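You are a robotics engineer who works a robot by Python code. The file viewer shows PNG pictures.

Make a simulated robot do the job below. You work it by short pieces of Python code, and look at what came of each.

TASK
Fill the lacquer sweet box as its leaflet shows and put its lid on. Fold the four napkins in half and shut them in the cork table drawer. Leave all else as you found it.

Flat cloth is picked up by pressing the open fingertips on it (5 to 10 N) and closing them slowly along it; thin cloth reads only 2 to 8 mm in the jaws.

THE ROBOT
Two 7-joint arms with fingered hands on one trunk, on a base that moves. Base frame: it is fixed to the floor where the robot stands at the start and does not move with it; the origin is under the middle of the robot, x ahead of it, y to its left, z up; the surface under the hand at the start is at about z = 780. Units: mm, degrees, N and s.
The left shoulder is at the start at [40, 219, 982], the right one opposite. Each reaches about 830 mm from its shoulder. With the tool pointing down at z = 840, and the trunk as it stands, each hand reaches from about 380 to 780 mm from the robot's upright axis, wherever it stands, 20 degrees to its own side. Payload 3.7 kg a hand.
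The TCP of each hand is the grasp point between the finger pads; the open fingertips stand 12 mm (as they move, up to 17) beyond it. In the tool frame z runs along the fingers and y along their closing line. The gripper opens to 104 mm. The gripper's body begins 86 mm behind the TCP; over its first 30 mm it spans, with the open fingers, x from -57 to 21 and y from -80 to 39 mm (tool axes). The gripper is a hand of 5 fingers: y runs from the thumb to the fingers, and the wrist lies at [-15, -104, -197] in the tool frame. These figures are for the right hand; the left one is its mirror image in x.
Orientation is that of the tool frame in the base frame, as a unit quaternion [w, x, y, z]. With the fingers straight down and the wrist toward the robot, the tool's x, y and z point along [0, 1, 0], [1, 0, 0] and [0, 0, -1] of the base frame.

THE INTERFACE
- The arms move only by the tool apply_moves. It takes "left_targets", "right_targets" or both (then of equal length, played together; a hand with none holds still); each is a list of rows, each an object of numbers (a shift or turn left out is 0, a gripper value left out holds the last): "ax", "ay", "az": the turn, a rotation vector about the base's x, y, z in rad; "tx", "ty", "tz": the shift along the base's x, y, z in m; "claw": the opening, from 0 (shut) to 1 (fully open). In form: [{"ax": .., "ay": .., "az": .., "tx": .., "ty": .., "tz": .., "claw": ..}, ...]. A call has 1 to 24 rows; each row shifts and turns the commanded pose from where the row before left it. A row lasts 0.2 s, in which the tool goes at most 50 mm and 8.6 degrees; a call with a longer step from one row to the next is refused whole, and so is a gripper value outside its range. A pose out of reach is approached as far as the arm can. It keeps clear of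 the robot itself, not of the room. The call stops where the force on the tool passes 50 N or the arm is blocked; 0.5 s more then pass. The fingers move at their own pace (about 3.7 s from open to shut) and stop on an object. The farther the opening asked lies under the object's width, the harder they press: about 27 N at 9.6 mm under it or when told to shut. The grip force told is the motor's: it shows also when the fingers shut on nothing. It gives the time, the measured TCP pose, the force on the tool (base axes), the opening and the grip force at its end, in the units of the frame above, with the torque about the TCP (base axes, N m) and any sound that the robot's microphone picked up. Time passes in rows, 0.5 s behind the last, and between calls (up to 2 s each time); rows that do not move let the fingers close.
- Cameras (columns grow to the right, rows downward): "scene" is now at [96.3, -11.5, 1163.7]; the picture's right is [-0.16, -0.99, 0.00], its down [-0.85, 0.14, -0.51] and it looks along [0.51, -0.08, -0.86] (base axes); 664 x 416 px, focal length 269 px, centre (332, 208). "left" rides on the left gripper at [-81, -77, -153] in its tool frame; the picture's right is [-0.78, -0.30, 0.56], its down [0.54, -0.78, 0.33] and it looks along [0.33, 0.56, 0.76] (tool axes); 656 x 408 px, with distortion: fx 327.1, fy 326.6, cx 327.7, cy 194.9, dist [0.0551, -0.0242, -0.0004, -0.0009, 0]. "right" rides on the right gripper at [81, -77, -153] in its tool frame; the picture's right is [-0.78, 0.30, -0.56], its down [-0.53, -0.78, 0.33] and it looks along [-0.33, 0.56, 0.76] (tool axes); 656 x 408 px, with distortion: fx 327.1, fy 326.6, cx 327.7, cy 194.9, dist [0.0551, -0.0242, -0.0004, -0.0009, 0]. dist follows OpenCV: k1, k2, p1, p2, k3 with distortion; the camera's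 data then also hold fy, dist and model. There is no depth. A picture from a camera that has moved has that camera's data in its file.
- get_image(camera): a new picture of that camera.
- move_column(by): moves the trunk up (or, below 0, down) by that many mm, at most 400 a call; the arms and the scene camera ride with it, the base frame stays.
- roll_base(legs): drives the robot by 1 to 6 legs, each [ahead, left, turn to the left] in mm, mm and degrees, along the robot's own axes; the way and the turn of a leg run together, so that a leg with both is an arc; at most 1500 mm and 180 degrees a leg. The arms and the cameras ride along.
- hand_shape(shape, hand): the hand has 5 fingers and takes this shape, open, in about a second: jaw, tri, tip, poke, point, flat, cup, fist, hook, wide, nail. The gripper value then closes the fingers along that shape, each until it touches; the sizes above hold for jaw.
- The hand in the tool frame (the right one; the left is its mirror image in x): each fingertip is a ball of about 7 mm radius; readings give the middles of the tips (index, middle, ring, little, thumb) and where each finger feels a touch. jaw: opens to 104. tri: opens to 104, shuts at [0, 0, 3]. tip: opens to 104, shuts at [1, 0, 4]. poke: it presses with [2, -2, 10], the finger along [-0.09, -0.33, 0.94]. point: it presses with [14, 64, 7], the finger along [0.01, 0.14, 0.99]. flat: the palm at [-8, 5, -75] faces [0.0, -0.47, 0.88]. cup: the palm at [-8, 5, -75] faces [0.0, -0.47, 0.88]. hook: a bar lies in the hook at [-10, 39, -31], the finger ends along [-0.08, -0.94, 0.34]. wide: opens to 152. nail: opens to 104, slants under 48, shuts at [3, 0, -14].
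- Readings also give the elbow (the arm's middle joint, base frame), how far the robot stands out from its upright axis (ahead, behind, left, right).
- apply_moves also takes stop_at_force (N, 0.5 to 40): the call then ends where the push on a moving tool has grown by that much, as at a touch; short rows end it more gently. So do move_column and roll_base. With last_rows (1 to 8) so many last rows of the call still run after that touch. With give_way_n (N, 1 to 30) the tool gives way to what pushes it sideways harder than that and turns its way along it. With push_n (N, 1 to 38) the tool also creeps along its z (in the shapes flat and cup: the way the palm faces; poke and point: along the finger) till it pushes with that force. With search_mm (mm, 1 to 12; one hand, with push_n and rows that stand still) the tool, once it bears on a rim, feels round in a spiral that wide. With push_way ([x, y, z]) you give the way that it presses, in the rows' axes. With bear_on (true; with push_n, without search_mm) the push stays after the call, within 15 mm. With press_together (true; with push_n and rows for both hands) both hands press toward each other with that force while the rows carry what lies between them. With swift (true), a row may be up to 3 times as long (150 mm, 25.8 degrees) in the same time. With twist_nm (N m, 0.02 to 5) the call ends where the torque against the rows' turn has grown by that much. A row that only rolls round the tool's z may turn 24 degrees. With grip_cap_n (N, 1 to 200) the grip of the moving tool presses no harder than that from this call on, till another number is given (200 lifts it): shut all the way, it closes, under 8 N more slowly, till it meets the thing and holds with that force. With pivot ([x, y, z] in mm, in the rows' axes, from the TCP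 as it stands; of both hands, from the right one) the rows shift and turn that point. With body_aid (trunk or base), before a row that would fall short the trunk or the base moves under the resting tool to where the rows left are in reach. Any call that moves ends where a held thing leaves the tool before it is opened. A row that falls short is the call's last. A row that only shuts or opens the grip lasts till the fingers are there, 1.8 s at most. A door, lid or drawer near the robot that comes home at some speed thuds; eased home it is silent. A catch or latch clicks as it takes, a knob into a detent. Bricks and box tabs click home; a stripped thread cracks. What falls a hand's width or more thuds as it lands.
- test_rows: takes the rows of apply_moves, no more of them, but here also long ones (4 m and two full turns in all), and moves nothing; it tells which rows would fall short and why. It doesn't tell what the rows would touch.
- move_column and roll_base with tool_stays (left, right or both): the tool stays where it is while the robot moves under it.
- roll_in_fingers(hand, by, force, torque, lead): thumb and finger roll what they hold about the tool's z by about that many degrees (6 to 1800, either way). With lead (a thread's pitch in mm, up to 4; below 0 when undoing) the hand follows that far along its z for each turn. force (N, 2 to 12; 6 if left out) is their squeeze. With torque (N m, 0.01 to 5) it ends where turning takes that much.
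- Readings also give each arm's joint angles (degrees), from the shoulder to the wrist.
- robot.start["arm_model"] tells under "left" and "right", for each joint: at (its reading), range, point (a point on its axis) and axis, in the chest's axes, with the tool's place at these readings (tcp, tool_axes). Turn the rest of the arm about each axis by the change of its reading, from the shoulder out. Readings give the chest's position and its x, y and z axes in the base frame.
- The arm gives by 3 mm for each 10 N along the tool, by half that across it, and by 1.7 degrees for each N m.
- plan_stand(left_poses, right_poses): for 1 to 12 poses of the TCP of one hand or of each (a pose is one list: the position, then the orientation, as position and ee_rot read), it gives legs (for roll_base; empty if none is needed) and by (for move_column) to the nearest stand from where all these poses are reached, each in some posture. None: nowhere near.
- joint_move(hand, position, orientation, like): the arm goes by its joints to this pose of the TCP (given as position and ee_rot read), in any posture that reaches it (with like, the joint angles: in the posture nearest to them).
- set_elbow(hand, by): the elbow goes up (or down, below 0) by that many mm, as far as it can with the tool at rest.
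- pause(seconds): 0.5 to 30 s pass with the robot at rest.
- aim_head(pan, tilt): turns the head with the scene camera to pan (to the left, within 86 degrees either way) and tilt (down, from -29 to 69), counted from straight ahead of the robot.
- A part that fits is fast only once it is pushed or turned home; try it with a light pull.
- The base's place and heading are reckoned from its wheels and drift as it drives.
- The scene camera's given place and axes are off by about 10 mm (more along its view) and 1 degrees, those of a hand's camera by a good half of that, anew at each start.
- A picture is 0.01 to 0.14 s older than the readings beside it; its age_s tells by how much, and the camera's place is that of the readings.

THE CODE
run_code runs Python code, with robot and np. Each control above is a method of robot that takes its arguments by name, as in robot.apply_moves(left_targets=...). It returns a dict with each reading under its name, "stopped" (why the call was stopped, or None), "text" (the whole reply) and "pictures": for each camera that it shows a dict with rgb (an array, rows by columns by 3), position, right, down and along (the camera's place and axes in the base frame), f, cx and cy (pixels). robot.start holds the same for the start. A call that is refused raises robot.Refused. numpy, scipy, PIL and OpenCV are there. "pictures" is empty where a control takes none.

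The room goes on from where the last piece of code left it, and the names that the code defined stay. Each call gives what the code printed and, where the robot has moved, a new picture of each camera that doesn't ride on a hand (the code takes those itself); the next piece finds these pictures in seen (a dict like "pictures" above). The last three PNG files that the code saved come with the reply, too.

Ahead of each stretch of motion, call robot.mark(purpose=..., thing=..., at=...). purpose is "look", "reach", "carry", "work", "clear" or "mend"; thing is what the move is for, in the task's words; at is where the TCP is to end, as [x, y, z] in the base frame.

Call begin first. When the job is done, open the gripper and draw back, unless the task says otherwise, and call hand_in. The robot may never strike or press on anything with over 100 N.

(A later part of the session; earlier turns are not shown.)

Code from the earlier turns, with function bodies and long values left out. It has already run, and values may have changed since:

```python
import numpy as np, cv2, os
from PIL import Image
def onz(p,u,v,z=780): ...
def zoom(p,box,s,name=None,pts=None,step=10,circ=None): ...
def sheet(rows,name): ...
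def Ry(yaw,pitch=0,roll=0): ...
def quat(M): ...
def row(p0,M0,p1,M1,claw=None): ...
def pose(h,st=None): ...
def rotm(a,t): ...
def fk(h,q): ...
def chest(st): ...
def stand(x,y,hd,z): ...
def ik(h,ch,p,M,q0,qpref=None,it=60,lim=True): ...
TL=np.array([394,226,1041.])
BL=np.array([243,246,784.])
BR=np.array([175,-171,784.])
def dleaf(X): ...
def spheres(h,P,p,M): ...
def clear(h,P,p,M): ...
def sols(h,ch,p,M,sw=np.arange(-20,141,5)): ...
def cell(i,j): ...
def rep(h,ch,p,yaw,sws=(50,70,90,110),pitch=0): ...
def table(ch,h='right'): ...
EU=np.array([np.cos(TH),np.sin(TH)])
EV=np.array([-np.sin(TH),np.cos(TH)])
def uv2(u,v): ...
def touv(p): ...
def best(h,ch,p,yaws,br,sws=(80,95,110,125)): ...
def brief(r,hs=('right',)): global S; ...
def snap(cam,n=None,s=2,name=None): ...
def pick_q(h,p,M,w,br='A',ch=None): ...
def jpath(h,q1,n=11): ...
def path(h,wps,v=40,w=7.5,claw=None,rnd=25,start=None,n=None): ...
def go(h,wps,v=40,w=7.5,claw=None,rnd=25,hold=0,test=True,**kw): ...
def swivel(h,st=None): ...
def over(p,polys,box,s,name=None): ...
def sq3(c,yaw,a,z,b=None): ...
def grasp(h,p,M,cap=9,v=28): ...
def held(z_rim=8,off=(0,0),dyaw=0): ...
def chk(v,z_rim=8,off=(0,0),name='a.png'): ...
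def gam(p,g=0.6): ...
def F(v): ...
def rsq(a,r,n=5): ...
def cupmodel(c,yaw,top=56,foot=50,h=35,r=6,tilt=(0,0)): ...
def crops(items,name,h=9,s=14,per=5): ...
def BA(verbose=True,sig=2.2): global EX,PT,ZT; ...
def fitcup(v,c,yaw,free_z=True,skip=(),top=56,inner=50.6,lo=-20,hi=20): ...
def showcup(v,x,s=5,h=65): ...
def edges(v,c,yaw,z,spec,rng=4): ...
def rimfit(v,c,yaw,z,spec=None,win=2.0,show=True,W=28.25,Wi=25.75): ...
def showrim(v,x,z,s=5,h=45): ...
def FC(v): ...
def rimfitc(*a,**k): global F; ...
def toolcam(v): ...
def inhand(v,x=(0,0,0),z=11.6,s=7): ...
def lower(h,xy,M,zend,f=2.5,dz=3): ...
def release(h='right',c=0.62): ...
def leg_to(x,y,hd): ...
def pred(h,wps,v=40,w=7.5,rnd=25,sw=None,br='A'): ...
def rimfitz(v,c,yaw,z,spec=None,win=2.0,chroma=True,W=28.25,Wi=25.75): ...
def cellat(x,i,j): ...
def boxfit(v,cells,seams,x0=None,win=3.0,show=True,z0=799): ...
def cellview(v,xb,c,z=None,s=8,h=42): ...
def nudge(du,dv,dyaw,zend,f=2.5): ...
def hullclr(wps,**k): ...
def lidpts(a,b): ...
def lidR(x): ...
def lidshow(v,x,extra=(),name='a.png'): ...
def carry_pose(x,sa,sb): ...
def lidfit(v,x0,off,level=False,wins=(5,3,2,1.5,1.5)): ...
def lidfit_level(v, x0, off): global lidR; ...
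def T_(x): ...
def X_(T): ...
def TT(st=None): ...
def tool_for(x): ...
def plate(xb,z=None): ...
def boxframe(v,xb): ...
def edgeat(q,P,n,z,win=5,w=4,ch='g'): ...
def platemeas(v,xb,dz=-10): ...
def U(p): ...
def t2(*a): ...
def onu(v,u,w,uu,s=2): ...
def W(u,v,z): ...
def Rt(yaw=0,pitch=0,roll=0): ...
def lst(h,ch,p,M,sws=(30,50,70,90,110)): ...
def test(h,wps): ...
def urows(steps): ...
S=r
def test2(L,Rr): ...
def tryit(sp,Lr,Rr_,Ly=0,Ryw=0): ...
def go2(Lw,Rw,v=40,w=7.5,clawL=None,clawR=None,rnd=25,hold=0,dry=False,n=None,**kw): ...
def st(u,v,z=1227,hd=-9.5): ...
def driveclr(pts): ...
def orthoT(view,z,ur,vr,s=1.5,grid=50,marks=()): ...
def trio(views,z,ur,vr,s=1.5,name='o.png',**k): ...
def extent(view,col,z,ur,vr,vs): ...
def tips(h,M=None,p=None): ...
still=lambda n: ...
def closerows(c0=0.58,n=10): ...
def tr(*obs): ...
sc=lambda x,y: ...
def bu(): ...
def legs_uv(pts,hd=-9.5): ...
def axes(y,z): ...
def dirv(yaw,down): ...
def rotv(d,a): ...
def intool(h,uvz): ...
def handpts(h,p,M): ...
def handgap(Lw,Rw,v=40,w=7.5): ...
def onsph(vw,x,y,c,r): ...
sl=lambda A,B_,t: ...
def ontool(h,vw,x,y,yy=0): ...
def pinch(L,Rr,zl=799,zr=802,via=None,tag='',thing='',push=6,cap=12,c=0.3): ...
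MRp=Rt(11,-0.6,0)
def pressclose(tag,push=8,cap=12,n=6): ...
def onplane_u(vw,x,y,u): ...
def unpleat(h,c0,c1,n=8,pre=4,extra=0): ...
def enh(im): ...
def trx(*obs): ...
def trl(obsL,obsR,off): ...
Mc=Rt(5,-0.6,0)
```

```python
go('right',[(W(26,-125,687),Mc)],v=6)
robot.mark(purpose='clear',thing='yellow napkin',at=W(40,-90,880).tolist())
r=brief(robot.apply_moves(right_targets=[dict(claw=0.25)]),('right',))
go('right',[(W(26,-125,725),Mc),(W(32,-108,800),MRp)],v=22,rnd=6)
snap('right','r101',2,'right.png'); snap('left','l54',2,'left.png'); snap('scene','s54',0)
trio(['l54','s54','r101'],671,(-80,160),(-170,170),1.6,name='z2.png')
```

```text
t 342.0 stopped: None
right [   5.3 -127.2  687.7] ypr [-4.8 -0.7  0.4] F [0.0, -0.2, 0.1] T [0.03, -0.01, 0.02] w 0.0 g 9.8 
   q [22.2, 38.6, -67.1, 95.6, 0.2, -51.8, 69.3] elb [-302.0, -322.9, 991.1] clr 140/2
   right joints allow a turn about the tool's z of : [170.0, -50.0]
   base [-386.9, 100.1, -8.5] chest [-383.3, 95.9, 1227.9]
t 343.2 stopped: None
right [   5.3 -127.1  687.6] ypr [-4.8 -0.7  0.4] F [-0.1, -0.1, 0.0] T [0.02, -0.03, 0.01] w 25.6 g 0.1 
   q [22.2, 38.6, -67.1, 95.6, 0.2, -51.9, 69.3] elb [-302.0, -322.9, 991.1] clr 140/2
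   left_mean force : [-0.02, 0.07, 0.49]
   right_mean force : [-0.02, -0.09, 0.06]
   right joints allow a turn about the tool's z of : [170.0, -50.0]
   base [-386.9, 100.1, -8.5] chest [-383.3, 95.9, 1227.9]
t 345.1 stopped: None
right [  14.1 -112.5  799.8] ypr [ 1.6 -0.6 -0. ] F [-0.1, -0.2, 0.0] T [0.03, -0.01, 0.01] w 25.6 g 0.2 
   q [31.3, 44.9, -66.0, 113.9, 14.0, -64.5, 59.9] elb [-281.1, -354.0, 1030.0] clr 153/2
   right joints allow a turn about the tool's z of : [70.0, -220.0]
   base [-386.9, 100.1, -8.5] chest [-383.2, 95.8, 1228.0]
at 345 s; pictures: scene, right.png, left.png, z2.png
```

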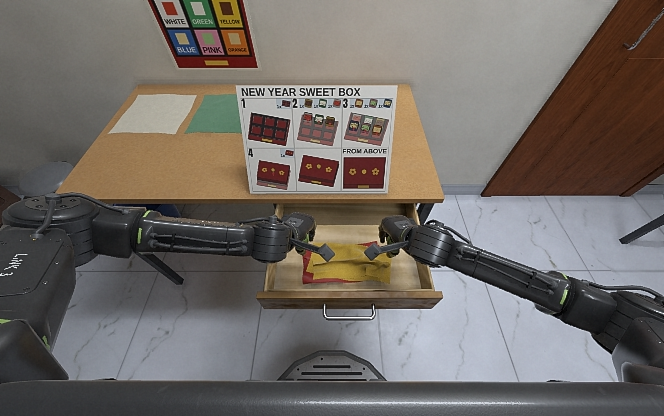

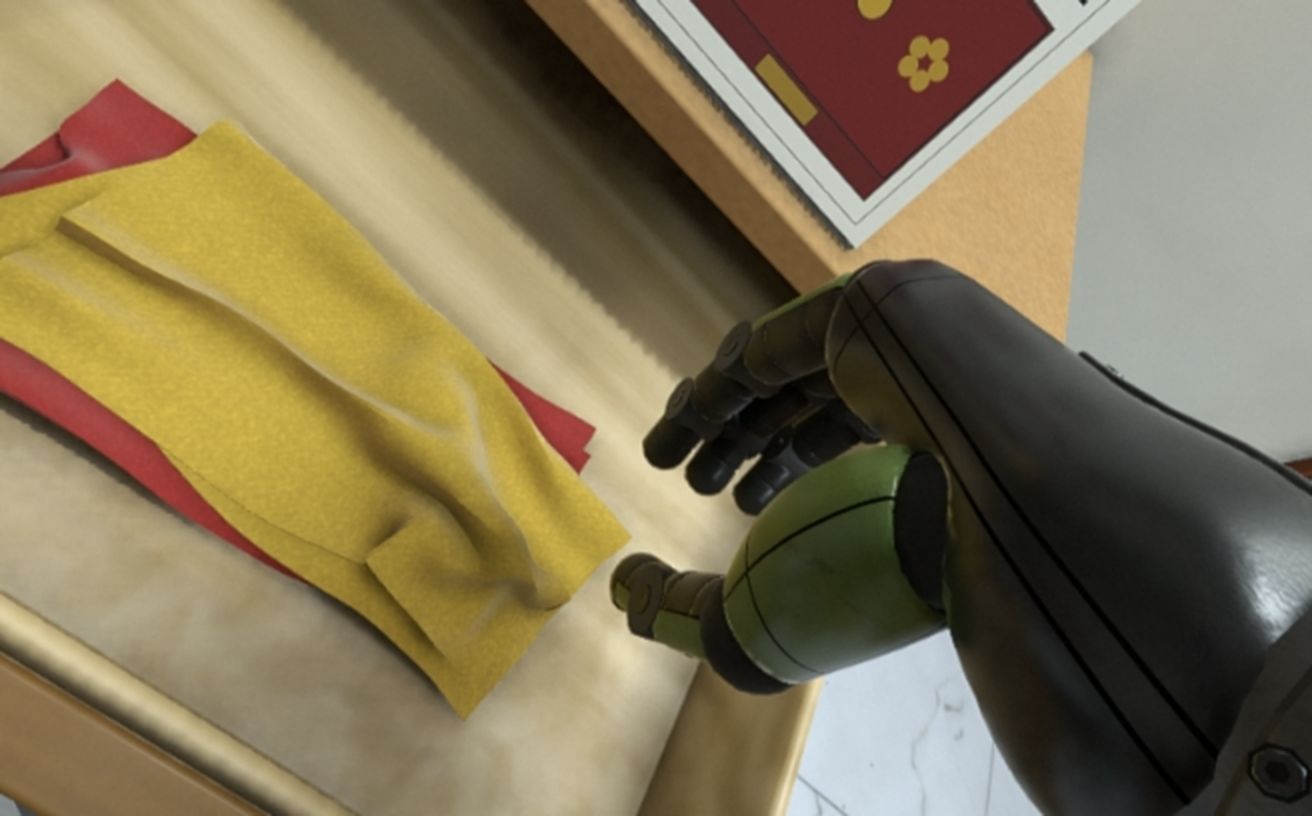

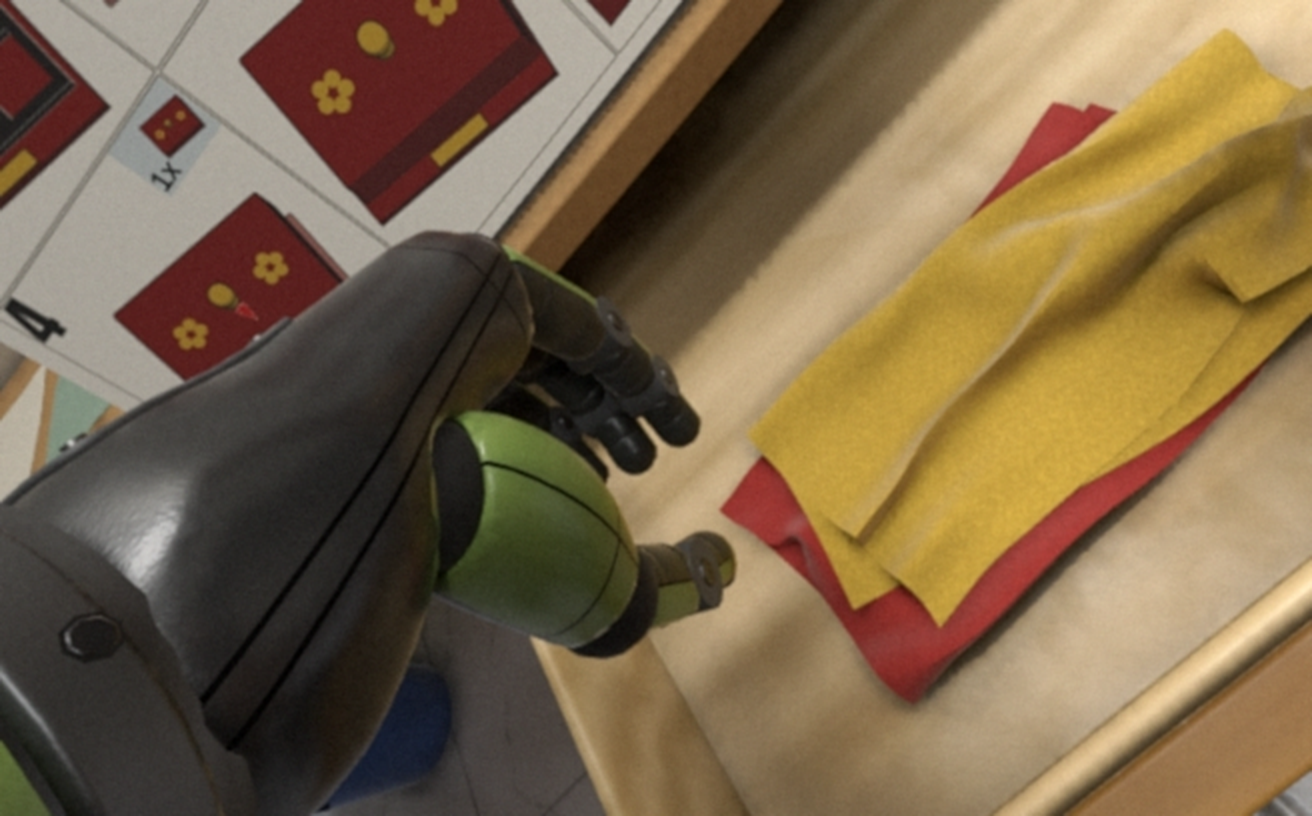

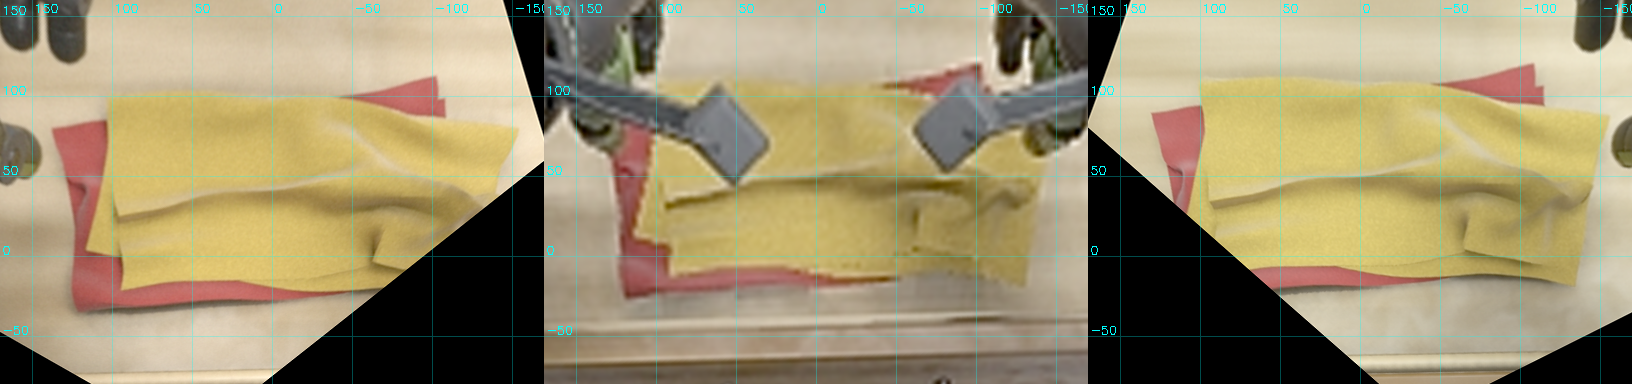

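```python
MLs=Rt(-5,-0.6,0); MRs=Rt(5,-0.6,0)
for b in [(-105,610),(-90,610)]:
    for u in (548,215):
        print(b,u,'R',lst('right',st(*b,hd=-8.5),W(u,455,793),MRs,(50,70)),'| L',lst('left',st(*b,hd=-8.5),W(u,735,790),MLs,(50,70,90)))
    for u in (548,480,400,320,250):
        s=[x for x in sols('right',st(*b,hd=-8.5),W(u,455,793),MRs,[50,65]) if x[1][5]<0 and x[1][0]>-40]
        print(u,[int(clear('right',x[3],W(u,455,793),MRs)[0]) for x in s],end='; ')
    print()
for b in [(-330,470),(-300,470)]:
  for pit in (-50,-60):
    for u in (172,115):
        print(b,pit,u,'R',lst('right',st(*b,hd=-8.5),W(u,348,783),Rt(0,pit,7),(40,60,80)),'| L',lst('left',st(*b,hd=-8.5),W(u,558,783),Rt(0,pit,-7),(40,60,80)))
print(swivel('left'),swivel('right'))
```

```text
(-105, 610) 548 R 50:[48, 17, -49, 55, 28, -50, 28] 70:[56, 22, -70, 55, 38, -45, 38] | L 50:[51, 11, -53, 49, 27, -48, 30] 70:[58, 15, -73, 49, 38, -44, 40] 90:[66, 16, -94, 49, 49, -38, 49]
(-105, 610) 215 R 50:[-1, 43, -46, 129, -4, -72, 58] 70:[21, 52, -73, 129, -2, -73, 77] | L 50:[11, 41, -61, 127, -5, -76, 64] 70:[34, 46, -87, 127, -1, -77, 83] 90:[57, 43, -114, 127, 2, -77, 102]
548 [38, 30]; 480 [41, 33]; 400 [69, 61]; 320 [107, 105]; 250 [111, 111]; 
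(-90, 610) 548 R 50:[45, 19, -49, 61, 26, -52, 30] 70:[54, 24, -70, 61, 35, -47, 42] | L 50:[48, 13, -53, 56, 25, -51, 32] 70:[57, 18, -73, 56, 35, -46, 44] 90:[66, 19, -94, 56, 45, -40, 54]
(-90, 610) 215 R 50:[-3, 44, -48, 131, -6, -72, 59] 70:[20, 53, -75, 131, -5, -74, 79] | L 50:[10, 42, -63, 129, -7, -77, 66] 70:[34, 46, -89, 129, -3, -79, 85] 90:[57, 42, -116, 129, 1, -79, 104]
548 [31, 22]; 480 [37, 28]; 400 [66, 58]; 320 [107, 103]; 250 [111, 111]; 
(-330, 470) -50 172 R 40:[4, 25, -46, 86, -88, -39, 120] 60:[16, 32, -67, 86, -76, -53, 123] 80:[32, 35, -91, 86, -64, -66, 129] | L 40:[10, 22, -56, 84, -83, -44, 117] 60:[23, 27, -77, 84, -71, -58, 121] 80:[38, 28, -99, 84, -59, -70, 128]
(-330, 470) -50 115 R 40:[-3, 29, -49, 94, -89, -45, 119] 60:[12, 36, -71, 94, -77, -60, 122] 80:[29, 38, -96, 94, -66, -74, 127] | L 40:[6, 27, -61, 92, -83, -51, 116] 60:[21, 31, -83, 92, -71, -66, 120] 80:[37, 30, -105, 92, -60, -79, 127]
(-330, 470) -60 172 R 40:[5, 22, -48, 77, -108, -47, 138] 60:[16, 29, -68, 77, -91, -60, 135] 80:[29, 31, -91, 77, -76, -72, 137] | L 40:[11, 19, -57, 74, -102, -51, 134] 60:[22, 24, -78, 74, -86, -64, 133] 80:[35, 24, -99, 74, -71, -76, 136]
(-330, 470) -60 115 R 40:[-2, 26, -51, 85, -107, -53, 135] 60:[11, 32, -73, 85, -91, -66, 132] 80:[27, 34, -96, 85, -77, -80, 134] | L 40:[6, 24, -63, 82, -99, -58, 130] 60:[19, 28, -84, 82, -85, -72, 129] 80:[34, 27, -106, 82, -70, -85, 132]
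(-300, 470) -50 172 R 40:[0, 27, -47, 91, -88, -42, 119] 60:[14, 34, -69, 91, -76, -56, 122] 80:[30, 36, -93, 91, -65, -70, 128] | L 40:[8, 25, -58, 88, -83, -48, 117] 60:[22, 30, -79, 88, -71, -62, 121] 80:[37, 29, -102, 88, -60, -75, 127]
(-300, 470) -50 115 R 40:[-5, 31, -52, 97, -89, -49, 120] 60:[10, 38, -75, 97, -78, -64, 122] 80:[29, 38, -100, 97, -67, -79, 126] | L 40:[4, 29, -65, 95, -83, -56, 116] 60:[20, 33, -88, 95, -72, -71, 120] 80:[37, 31, -110, 95, -60, -85, 126]
(-300, 470) -60 172 R 40:[1, 24, -49, 81, -107, -50, 136] 60:[13, 31, -70, 81, -91, -63, 133] 80:[28, 32, -94, 81, -77, -76, 135] | L 40:[8, 22, -60, 79, -101, -55, 132] 60:[20, 26, -81, 79, -85, -68, 131] 80:[34, 26, -102, 79, -71, -80, 134]
(-300, 470) -60 115 R 40:[-4, 29, -54, 88, -106, -57, 133] 60:[10, 34, -76, 88, -91, -71, 131] 80:[26, 35, -100, 88, -77, -85, 132] | L 40:[5, 26, -67, 85, -98, -63, 128] 60:[19, 29, -89, 85, -84, -77, 128] 80:[34, 27, -111, 85, -70, -90, 131]
90.60943780600499 68.23402300369642
at 345 s; pictures: none, as the robot has not moved
```

```python
snap('scene','s55',2,'scene.png'); snap('left','l55',1,'left.png'); snap('right','r102',1,'right.png')
print(S['text'])
```

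```text
time: 345.1
left_position: [43.4, 104.1, 800.4]
left_ee_rot: [0.003, 0.841, 0.541, 0.003]
left_contact_force: [0.0, 0.0, 0.4]
left_wrist_torque: [0.03, 0.02, 0.0]
left_width: 24.4
left_finger_force: 0.1
left_shape: jaw
left_fingertips: [[-6.2, 19.5, 4.1], [11.0, 20.0, 4.0], [28.1, 21.0, 0.3], [42.6, 22.9, -12.1], [0.8, -21.2, 2.7]]
left_joint angles: [63.5, 35.1, -105.5, 110.9, 17.0, -62.2, 85.1]
left_elbow: [-51.0, 436.1, 1103.1]
right_position: [14.1, -112.5, 799.8]
right_ee_rot: [0.004, 0.697, 0.717, 0.004]
right_contact_force: [-0.1, -0.2, 0.0]
right_wrist_torque: [0.03, -0.01, 0.01]
right_width: 25.6
right_finger_force: 0.2
right_shape: jaw
right_fingertips: [[6.1, 19.9, 4.1], [-11.3, 19.8, 4.7], [-28.3, 20.7, -0.3], [-41.3, 22.4, -11.3], [0.9, -21.6, 2.0]]
right_joint angles: [31.3, 44.9, -66.0, 113.9, 14.0, -64.5, 59.9]
right_elbow: [-281.1, -354.0, 1030.0]
right joints allow a turn about the tool's z of: [70.0, -220.0]
trunk travel left (down, up): [-465.0, 6.0]
robot x, y, heading: [-386.9, 100.1, -8.5]
stands out: [490.0, 290.0, 450.0, 500.0]
chest position: [-383.2, 95.8, 1228.0]
chest axes: [[0.9888, -0.1492, -0.0021], [0.1492, 0.9888, 0.0003], [0.002, -0.0007, 1.0]]
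head pan, tilt: [0.1, 55.1]
at 345 s; pictures: scene.png, left.png, right.png
```

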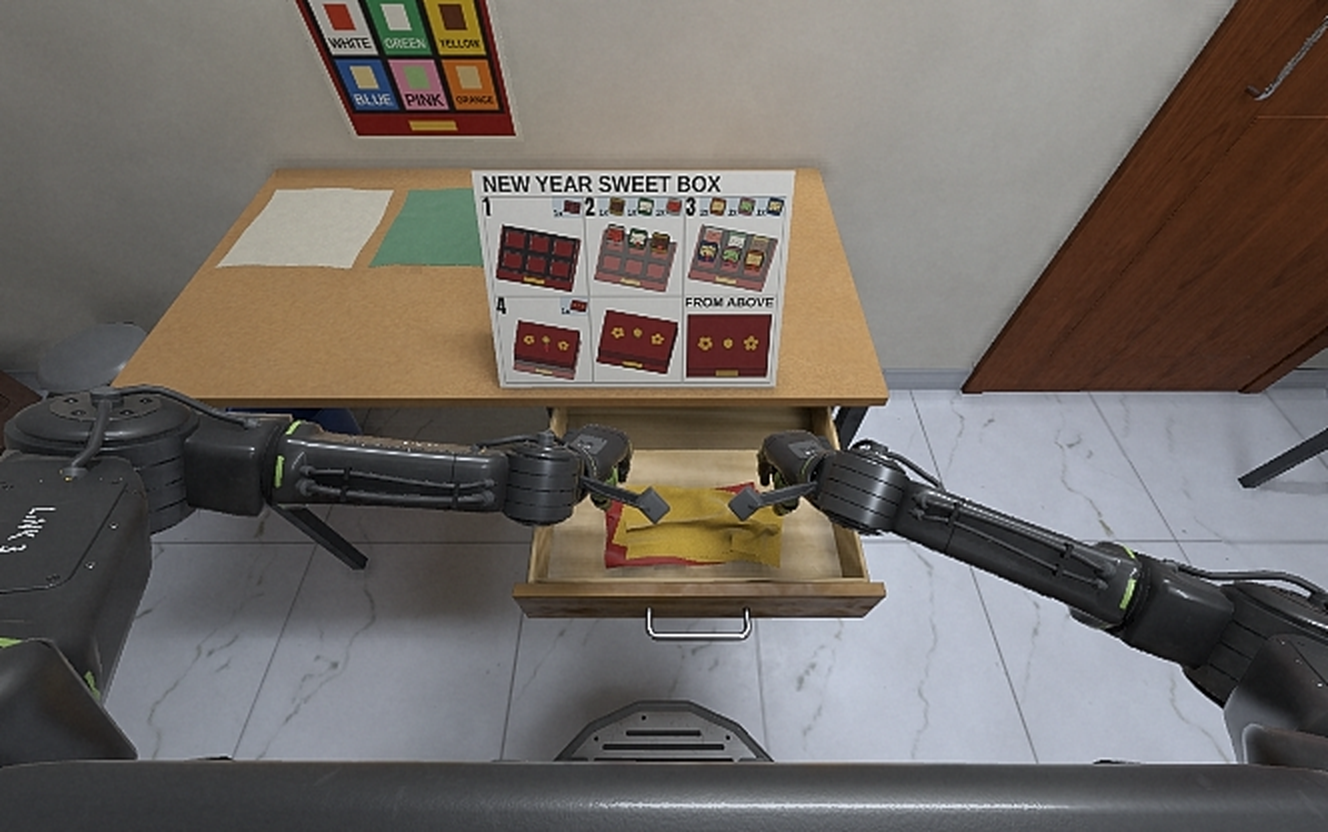

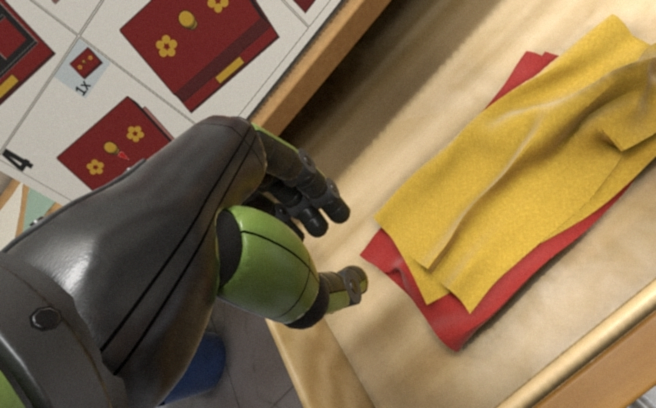

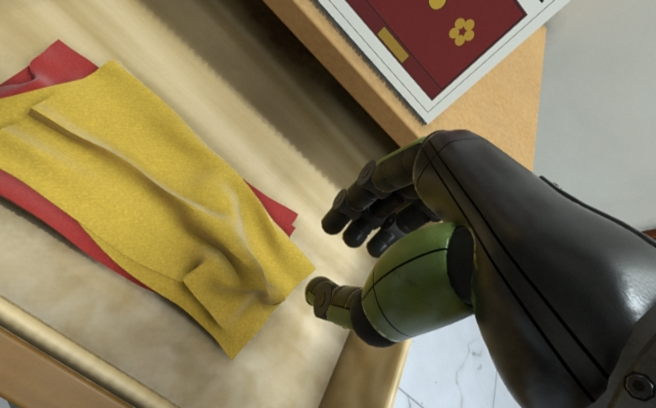

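```python
MLs=Rt(-5,-0.6,0); MRs=Rt(5,-0.6,0)
print(bu())
Lw=[(W(45,160,880),MLs)]; Rw=[(W(45,-120,880),MRs)]
robot.mark(purpose='clear',thing='yellow napkin',at=[float(x) for x in Rw[0][0]])
go2(Lw,Rw,v=35)
driveclr([(-370,440),(-105,610)])
driveclr([(-350,420),(-105,610)])
driveclr([(-350,500),(-105,610)])
```

```text
[-398.1   34.9]
rows 4 min cam dist 102 every row is in reach
t 346.3 stopped: None
left [ 70.2 151.2 879.4] ypr [-14.6  -0.6  -0. ] F [0.1, -0.1, 0.6] T [0.05, 0.03, 0.0] w 24.4 g 0.0 
   q [71.9, 43.9, -100.5, 120.1, 28.0, -70.2, 85.3] elb [-56.0, 477.2, 1149.1] clr 183/2
right [  24.9 -125.6  880.8] ypr [-4.5 -0.6 -0.1] F [-0.2, -0.1, -0.1] T [0.02, -0.05, 0.01] w 25.6 g 0.1 
   q [38.7, 46.6, -61.2, 122.3, 22.8, -78.4, 61.9] elb [-260.9, -365.0, 1053.9] clr 184/2
   left joints allow a turn about the tool's z of : [50.0, -100.0]
   right joints allow a turn about the tool's z of : [50.0, -230.0]
   base [-386.9, 100.1, -8.5] chest [-383.0, 96.1, 1227.5]
[(183, 298), (180, 295), (178, 292), (176, 289), (174, 286), (171, 284), (169, 286), (166, 294), (163, 307), (161, 325), (158, 347)]
[(158, 347), (135, 338), (114, 332), (95, 329), (80, 329), (69, 332), (65, 338), (69, 347), (79, 358), (94, 372), (109, 388)]
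[(183, 298), (179, 293), (174, 288), (170, 283), (167, 278), (163, 274), (158, 272), (154, 276), (150, 286), (145, 300), (141, 318)]
[(141, 318), (120, 312), (99, 309), (80, 310), (65, 313), (56, 319), (55, 328), (61, 340), (74, 354), (92, 370), (109, 388)]
[(183, 298), (179, 293), (174, 288), (171, 283), (167, 278), (162, 277), (158, 284), (154, 298), (149, 318), (145, 344), (147, 373)]
[(147, 373), (130, 366), (114, 361), (101, 357), (91, 356), (84, 356), (82, 359), (84, 363), (90, 369), (100, 378), (109, 388)]
at 346 s; pictures: scene
```

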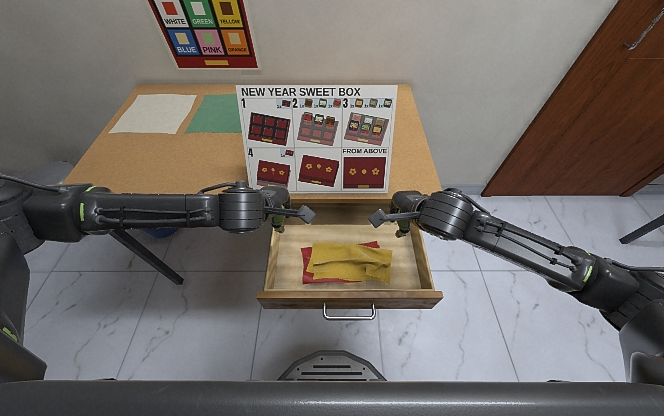

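```python
snap('scene','s56',0)
print(U(onz(F('s56'),180,283,0)), U(onz(F('s56'),160,239,0)), U(onz(F('s56'),175,234,0)))
zoom(F('s56'),(60,170,260,300),5,'z1.png')
print(S['stands out'])
```

```text
[204. 866.  -0.] [ 471. 1084.    0.] [ 508. 1006.    0.]
[500.0, 290.0, 490.0, 510.0]
at 346 s; pictures: z1.png
```

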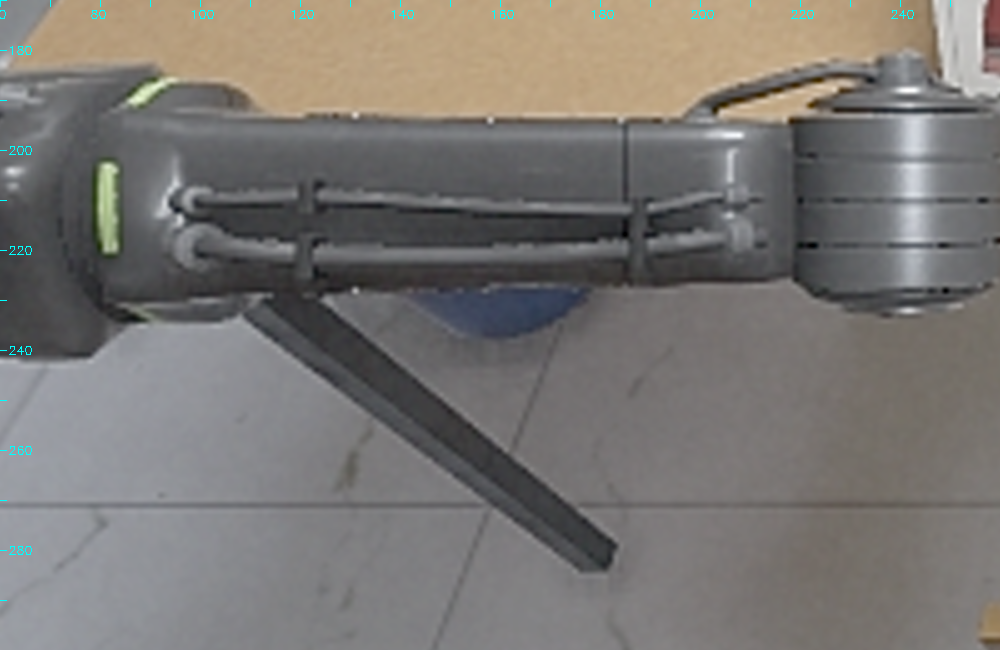

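```python
L=legs_uv([(-350,480,-8.5),(-105,610,-8.5)]); print(L)
robot.mark(purpose='reach',thing='green and white napkins',at=[float(x) for x in W(548,455,795)])
brief(robot.roll_base(legs=L),('left','right'))
print(bu())
snap('scene','s57',2,'scene.png'); snap('left','l57',0); snap('right','r103',0)
trio(['s57'],782,(150,850),(250,920),1.5)
```

```text
[[55.876421373958756, 444.2222091716354, 0.0], [247.2314981501627, 125.70436079319647, 0.0]]
t 351.4 stopped: None
left [449.2 673.  879.7] ypr [-14.1  -0.6  -0. ] F [-0.3, 0.2, 0.5] T [-0.01, -0.02, -0.01] w 24.4 g 0.1 
   q [71.9, 43.8, -100.5, 120.1, 28.0, -70.3, 85.3] elb [319.1, 997.0, 1149.0] clr 359/3
right [406.8 396.7 880.4] ypr [-3.8 -0.6 -0.1] F [-0.2, 0.1, 0.3] T [0.0, -0.03, 0.0] w 25.6 g 0.0 
   q [38.7, 46.6, -61.3, 122.3, 22.7, -78.4, 61.9] elb [123.1, 154.0, 1054.0] clr 112/2
   base [-6.3, 613.4, -8.0] chest [-3.3, 613.5, 1227.4]
[-107.5  603.9]
at 351 s; pictures: scene, scene.png, o.png
```

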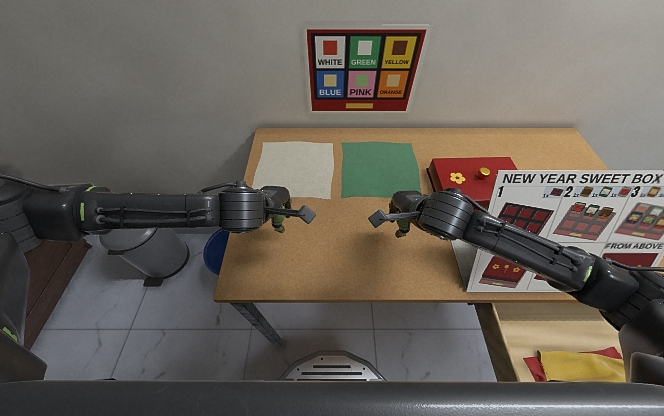

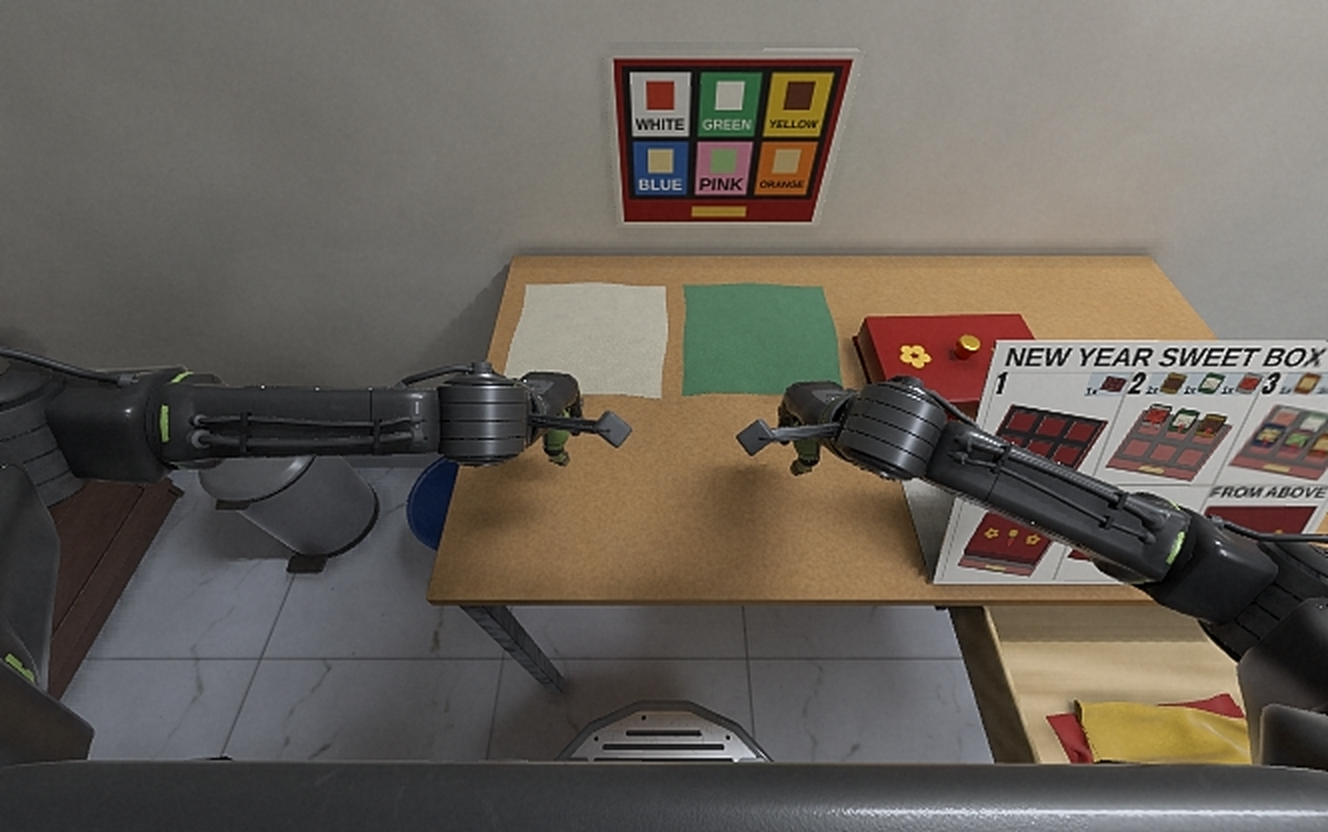

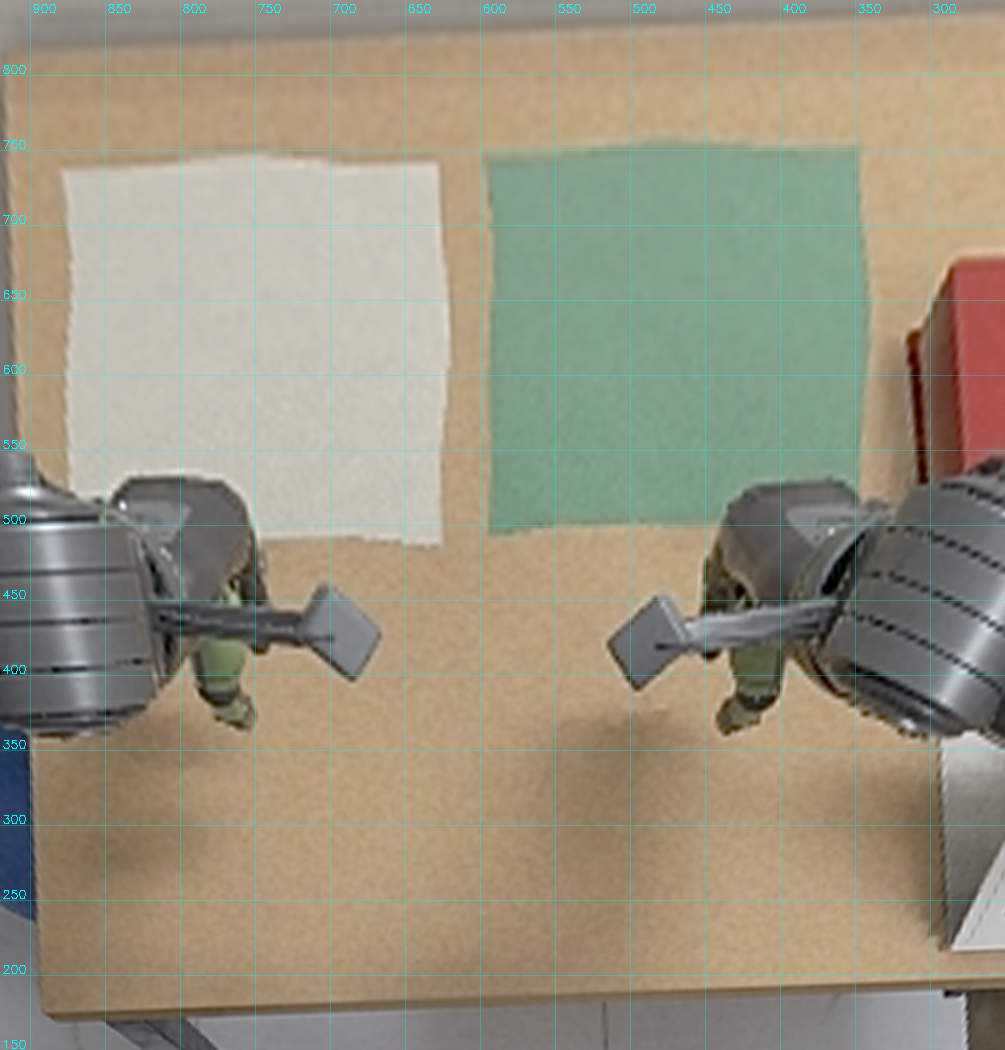

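```python
print(EU)
trio(['l57','r103'],782,(300,850),(250,920),1.2,name='o.png')
zoom(F('s57'),(200,270,300,320),8,'z1.png'); zoom(F('s57'),(430,270,530,320),8,'z2.png')
```

```text
[ 1.  -0.2]
at 351 s; pictures: o.png, z1.png, z2.png
```

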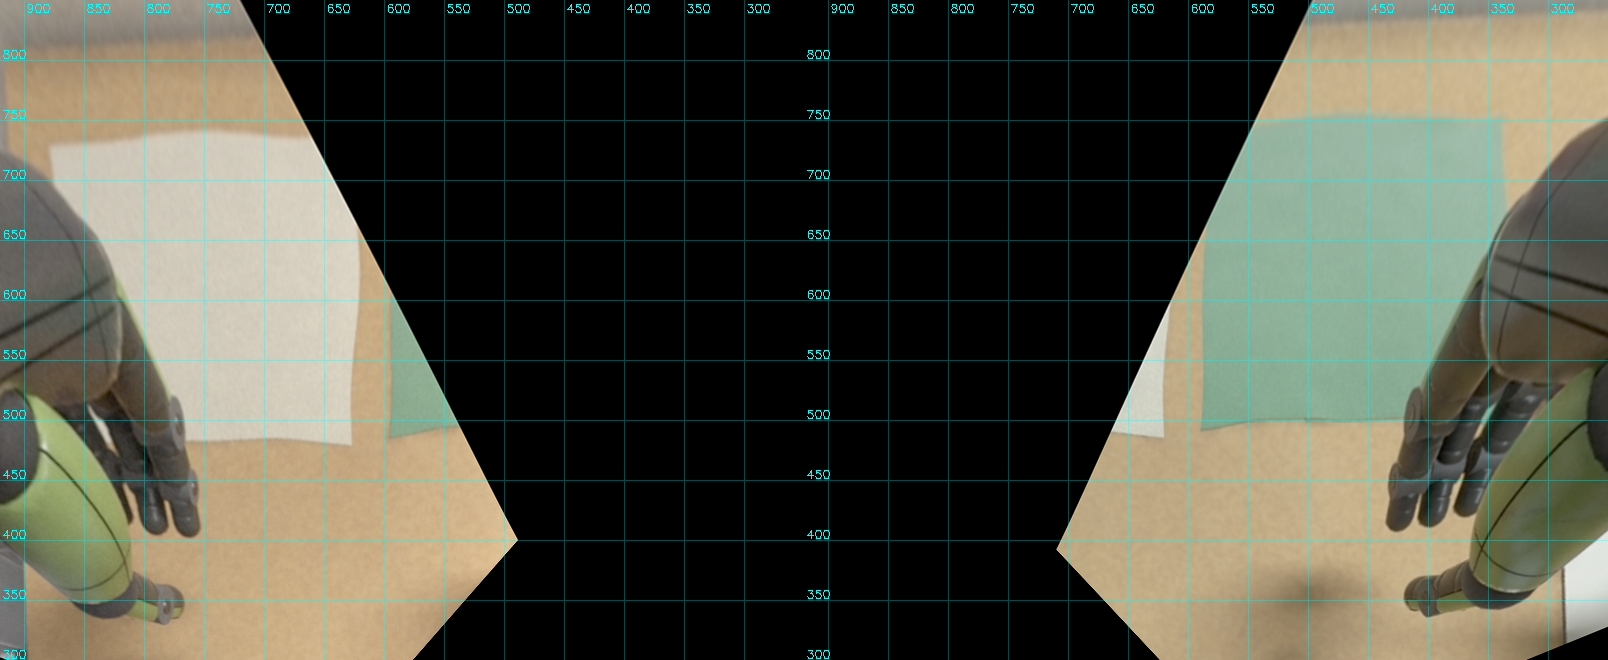

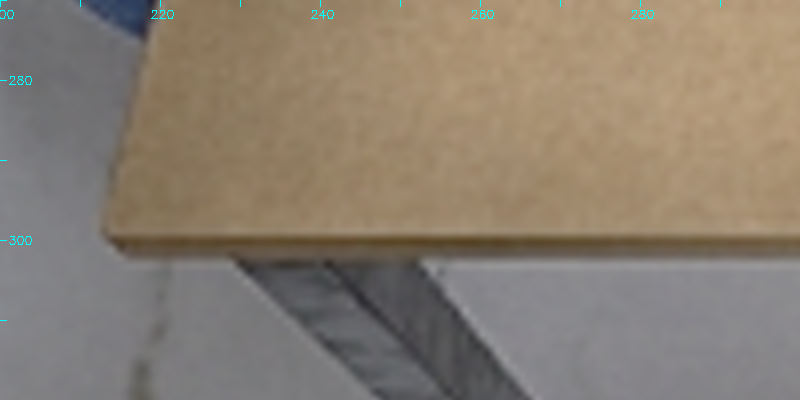

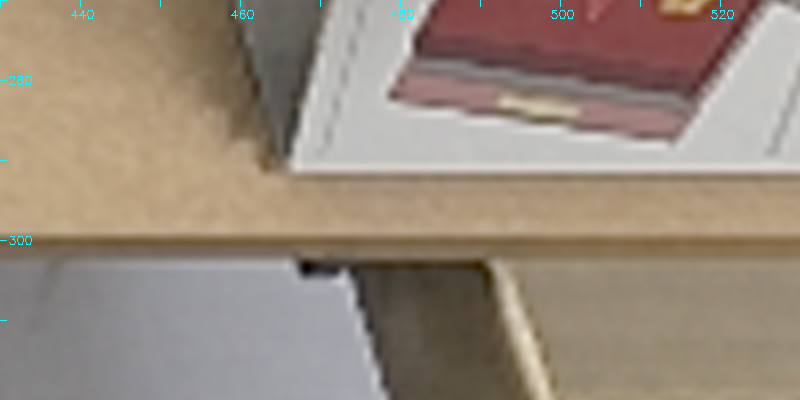

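```python
p=F('s57')
A=onz(p,212.8,299.4,781); B=onz(p,529,299.7,781); Cc=onz(p,466.3,291.4,784)
print(U(A),U(B),U(Cc),'old BL',U(BL),U(BR),U(TL))
print(onplane_u('s57',498.3,170.3,366), U(onz(p,498.3,170.3,1044)))
d=(A-B)[:2]; print('yaw',np.degrees(np.arctan2(d[1],d[0]))-90)
print(U(onz(p,256,128.3,781)),U(onz(p,576,128.3,781)))
# with the drawer-stand picture
q=F('s56'); zoom(q,(230,170,460,215),6,'z1.png')
```

```text
[175. 892. 781.] [202. 142. 781.] [216. 287. 784.] old BL [199. 283. 784.] [ 201. -140.  784.] [ 351.  288. 1041.]
[ 366.  292. 1044.] [ 366.  292. 1044.]
yaw -7.4308632830401535
[812. 918. 781.] [ 860. -288.  781.]
at 351 s; pictures: z1.png
```

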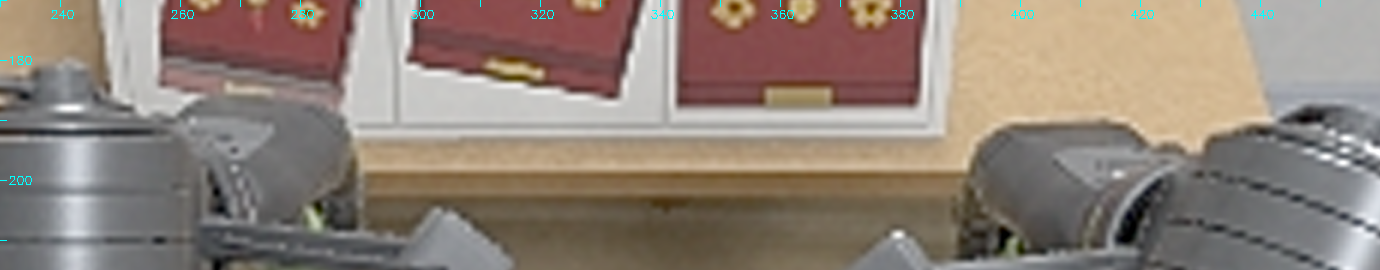

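```python
YAW=-9.5; ORG=np.zeros(2)
def uv2(u,v): return ORG+u*EU+v*EV
def touv(p):
    d=np.array(p[:2],float)-ORG; return np.array([d@EU,d@EV])
def Rt(yaw=0,pitch=0,roll=0): return Ry(yaw+YAW,pitch,roll)
LEAF=[np.r_[touv(x),x[2]] for x in (BL,BR,TL)]
def reanchor(yaw,P,uv):
    global YAW,EU,EV,ORG,BL,BR,TL
    YAW=yaw; a=np.radians(yaw); EU=np.array([np.cos(a),np.sin(a)]); EV=np.array([-np.sin(a),np.cos(a)])
    ORG=np.array(P[:2])-uv[0]*EU-uv[1]*EV
    BL,BR,TL=[W(*x) for x in LEAF]
reanchor(-7.55,A,(184,885))
print(U(A),U(B),U(Cc),U(onz(p,498.3,170.3,1044)),U(onz(p,256,128.3,781)),U(onz(p,576,128.3,781)),bu())
print(U(pose('left')[0]),U(pose('right')[0]))
trio(['s57'],782,(150,850),(250,920),1.4)
trio(['l57','r103'],782,(300,850),(250,920),1.2,name='z1.png')
```

```text
[184. 885. 781.] [186. 134. 781.] [204. 279. 784.] [ 354.  279. 1044.] [822. 890. 781.] [ 828. -318.  781.] [-108.4  606.9]
[335. 726. 880.] [330. 446. 880.]
at 351 s; pictures: o.png, z1.png
```

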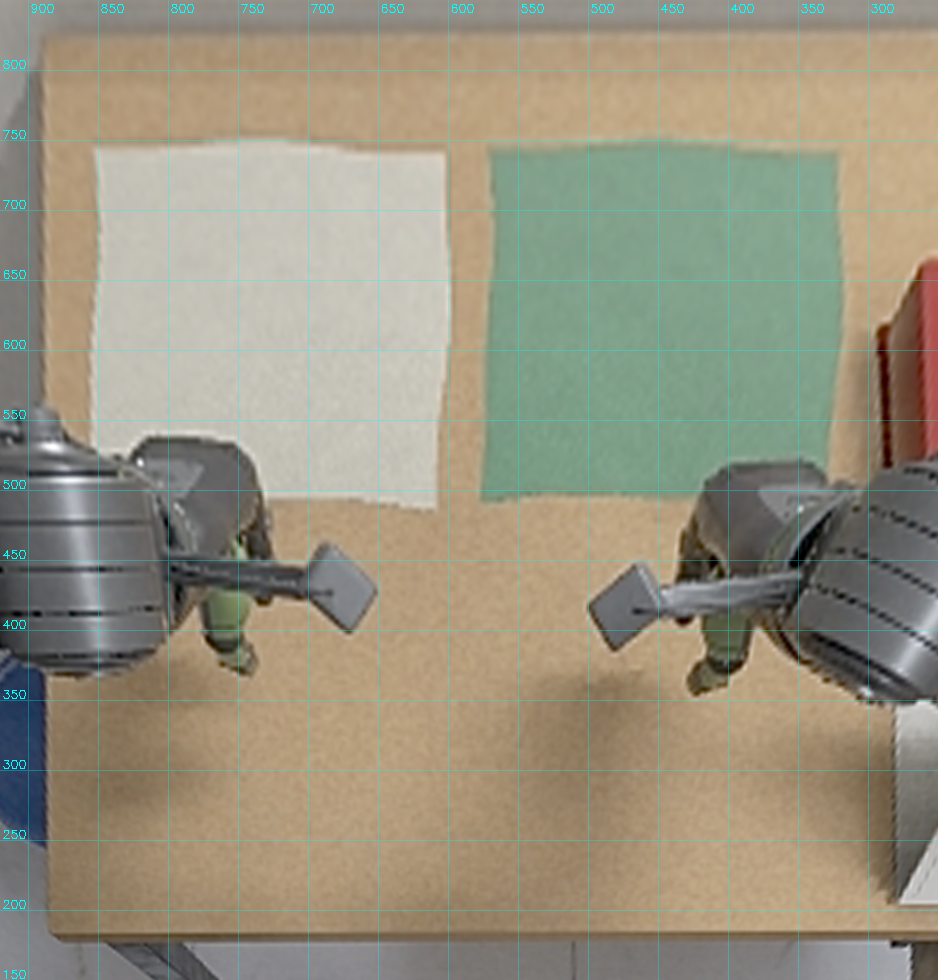

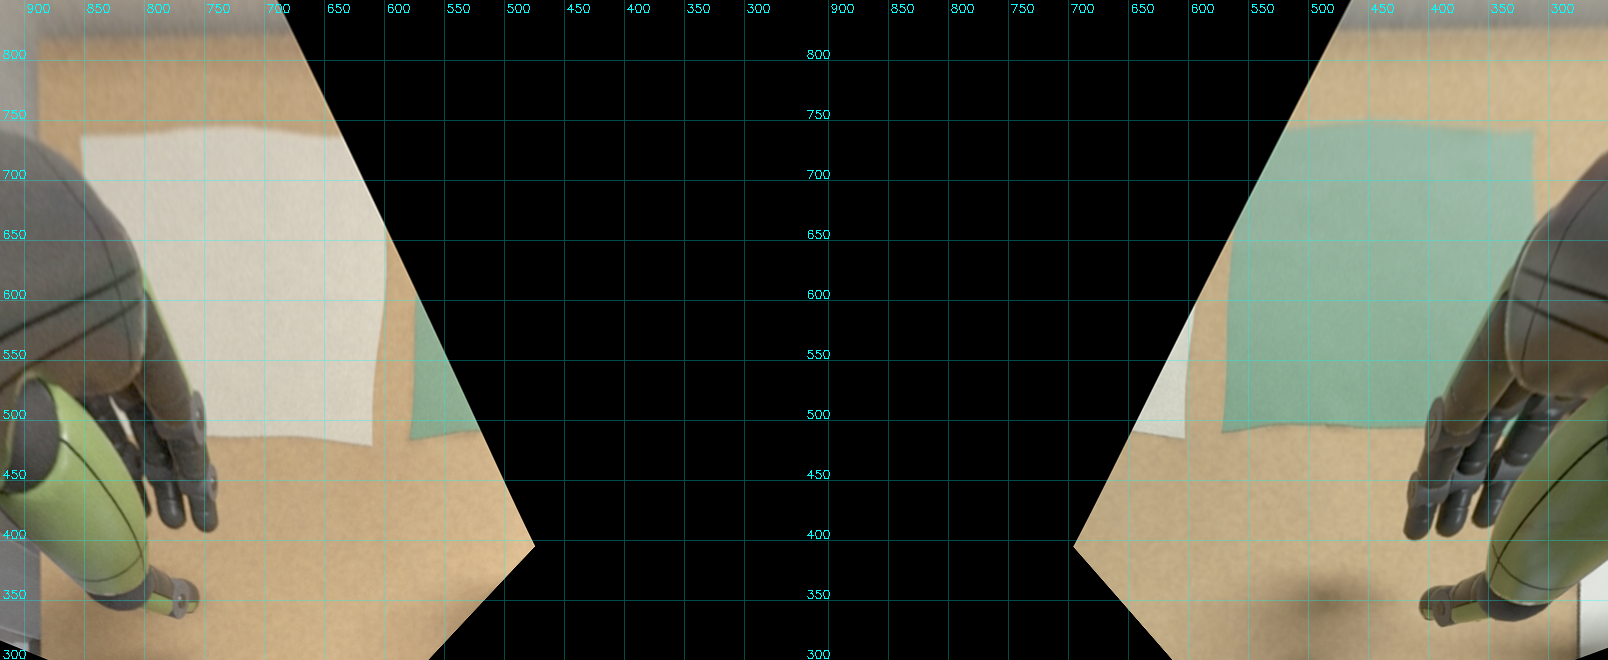

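```python
MLs=Rt(-5,-0.6,0); MRs=Rt(5,-0.6,0)
Lw=[(W(520,731,835),MLs),(W(545,731,802),MLs)]; Rw=[(W(528,448,840),MRs),(W(553,448,807),MRs)]
pred('right',Rw,v=30); go2(Lw,Rw,v=30,dry=True); print(swivel('right'))
for yaw in (5,0,-5,-10):
  for pit in (-0.6,-6):
    M=Rt(yaw,pit,0); print(yaw,pit,[(int(s[0]),int(clear('right',s[3],W(553,448,795),M)[0]),int(s[2])) for s in sols('right',chest(S),W(553,448,795),M,np.arange(20,100,10)) if s[1][5]<0 and s[1][0]>-40])
```

```text
clearance [(101, 101), (99, 96), (82, 79), (67, 64), (55, 51), (44, 40), (35, 31), (32, 27), (31, 26), (33, 28)]
rows 10 min cam dist 132 every row is in reach
67.13871233741581
5 -0.6 [(20, 61, 28), (30, 52, 31), (40, 44, 35), (50, 37, 37), (60, 32, 40), (70, 28, 41), (80, 26, 42), (90, 26, 43)]
5 -6 [(20, 60, 29), (30, 50, 33), (40, 41, 36), (50, 34, 40), (60, 28, 42), (70, 24, 44), (80, 22, 45), (90, 22, 45)]
0 -0.6 [(20, 67, 27), (30, 58, 31), (40, 49, 34), (50, 43, 37), (60, 37, 39), (70, 34, 41), (80, 32, 42), (90, 32, 42)]
0 -6 [(20, 67, 28), (30, 57, 32), (40, 48, 36), (50, 40, 39), (60, 34, 41), (70, 30, 43), (80, 28, 44), (90, 28, 44)]
-5 -0.6 [(20, 73, 26), (30, 64, 30), (40, 56, 33), (50, 49, 36), (60, 43, 38), (70, 40, 40), (80, 38, 41), (90, 38, 41)]
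-5 -6 [(20, 74, 27), (30, 64, 31), (40, 54, 35), (50, 47, 38), (60, 41, 40), (70, 37, 42), (80, 35, 43), (90, 35, 43)]
-10 -0.6 [(20, 80, 25), (30, 70, 29), (40, 62, 32), (50, 55, 35), (60, 50, 37), (70, 46, 39), (80, 45, 40), (90, 45, 40)]
-10 -6 [(20, 81, 26), (30, 71, 30), (40, 62, 34), (50, 54, 37), (60, 48, 39), (70, 44, 41), (80, 43, 42), (90, 43, 42)]
at 351 s; pictures: scene
```

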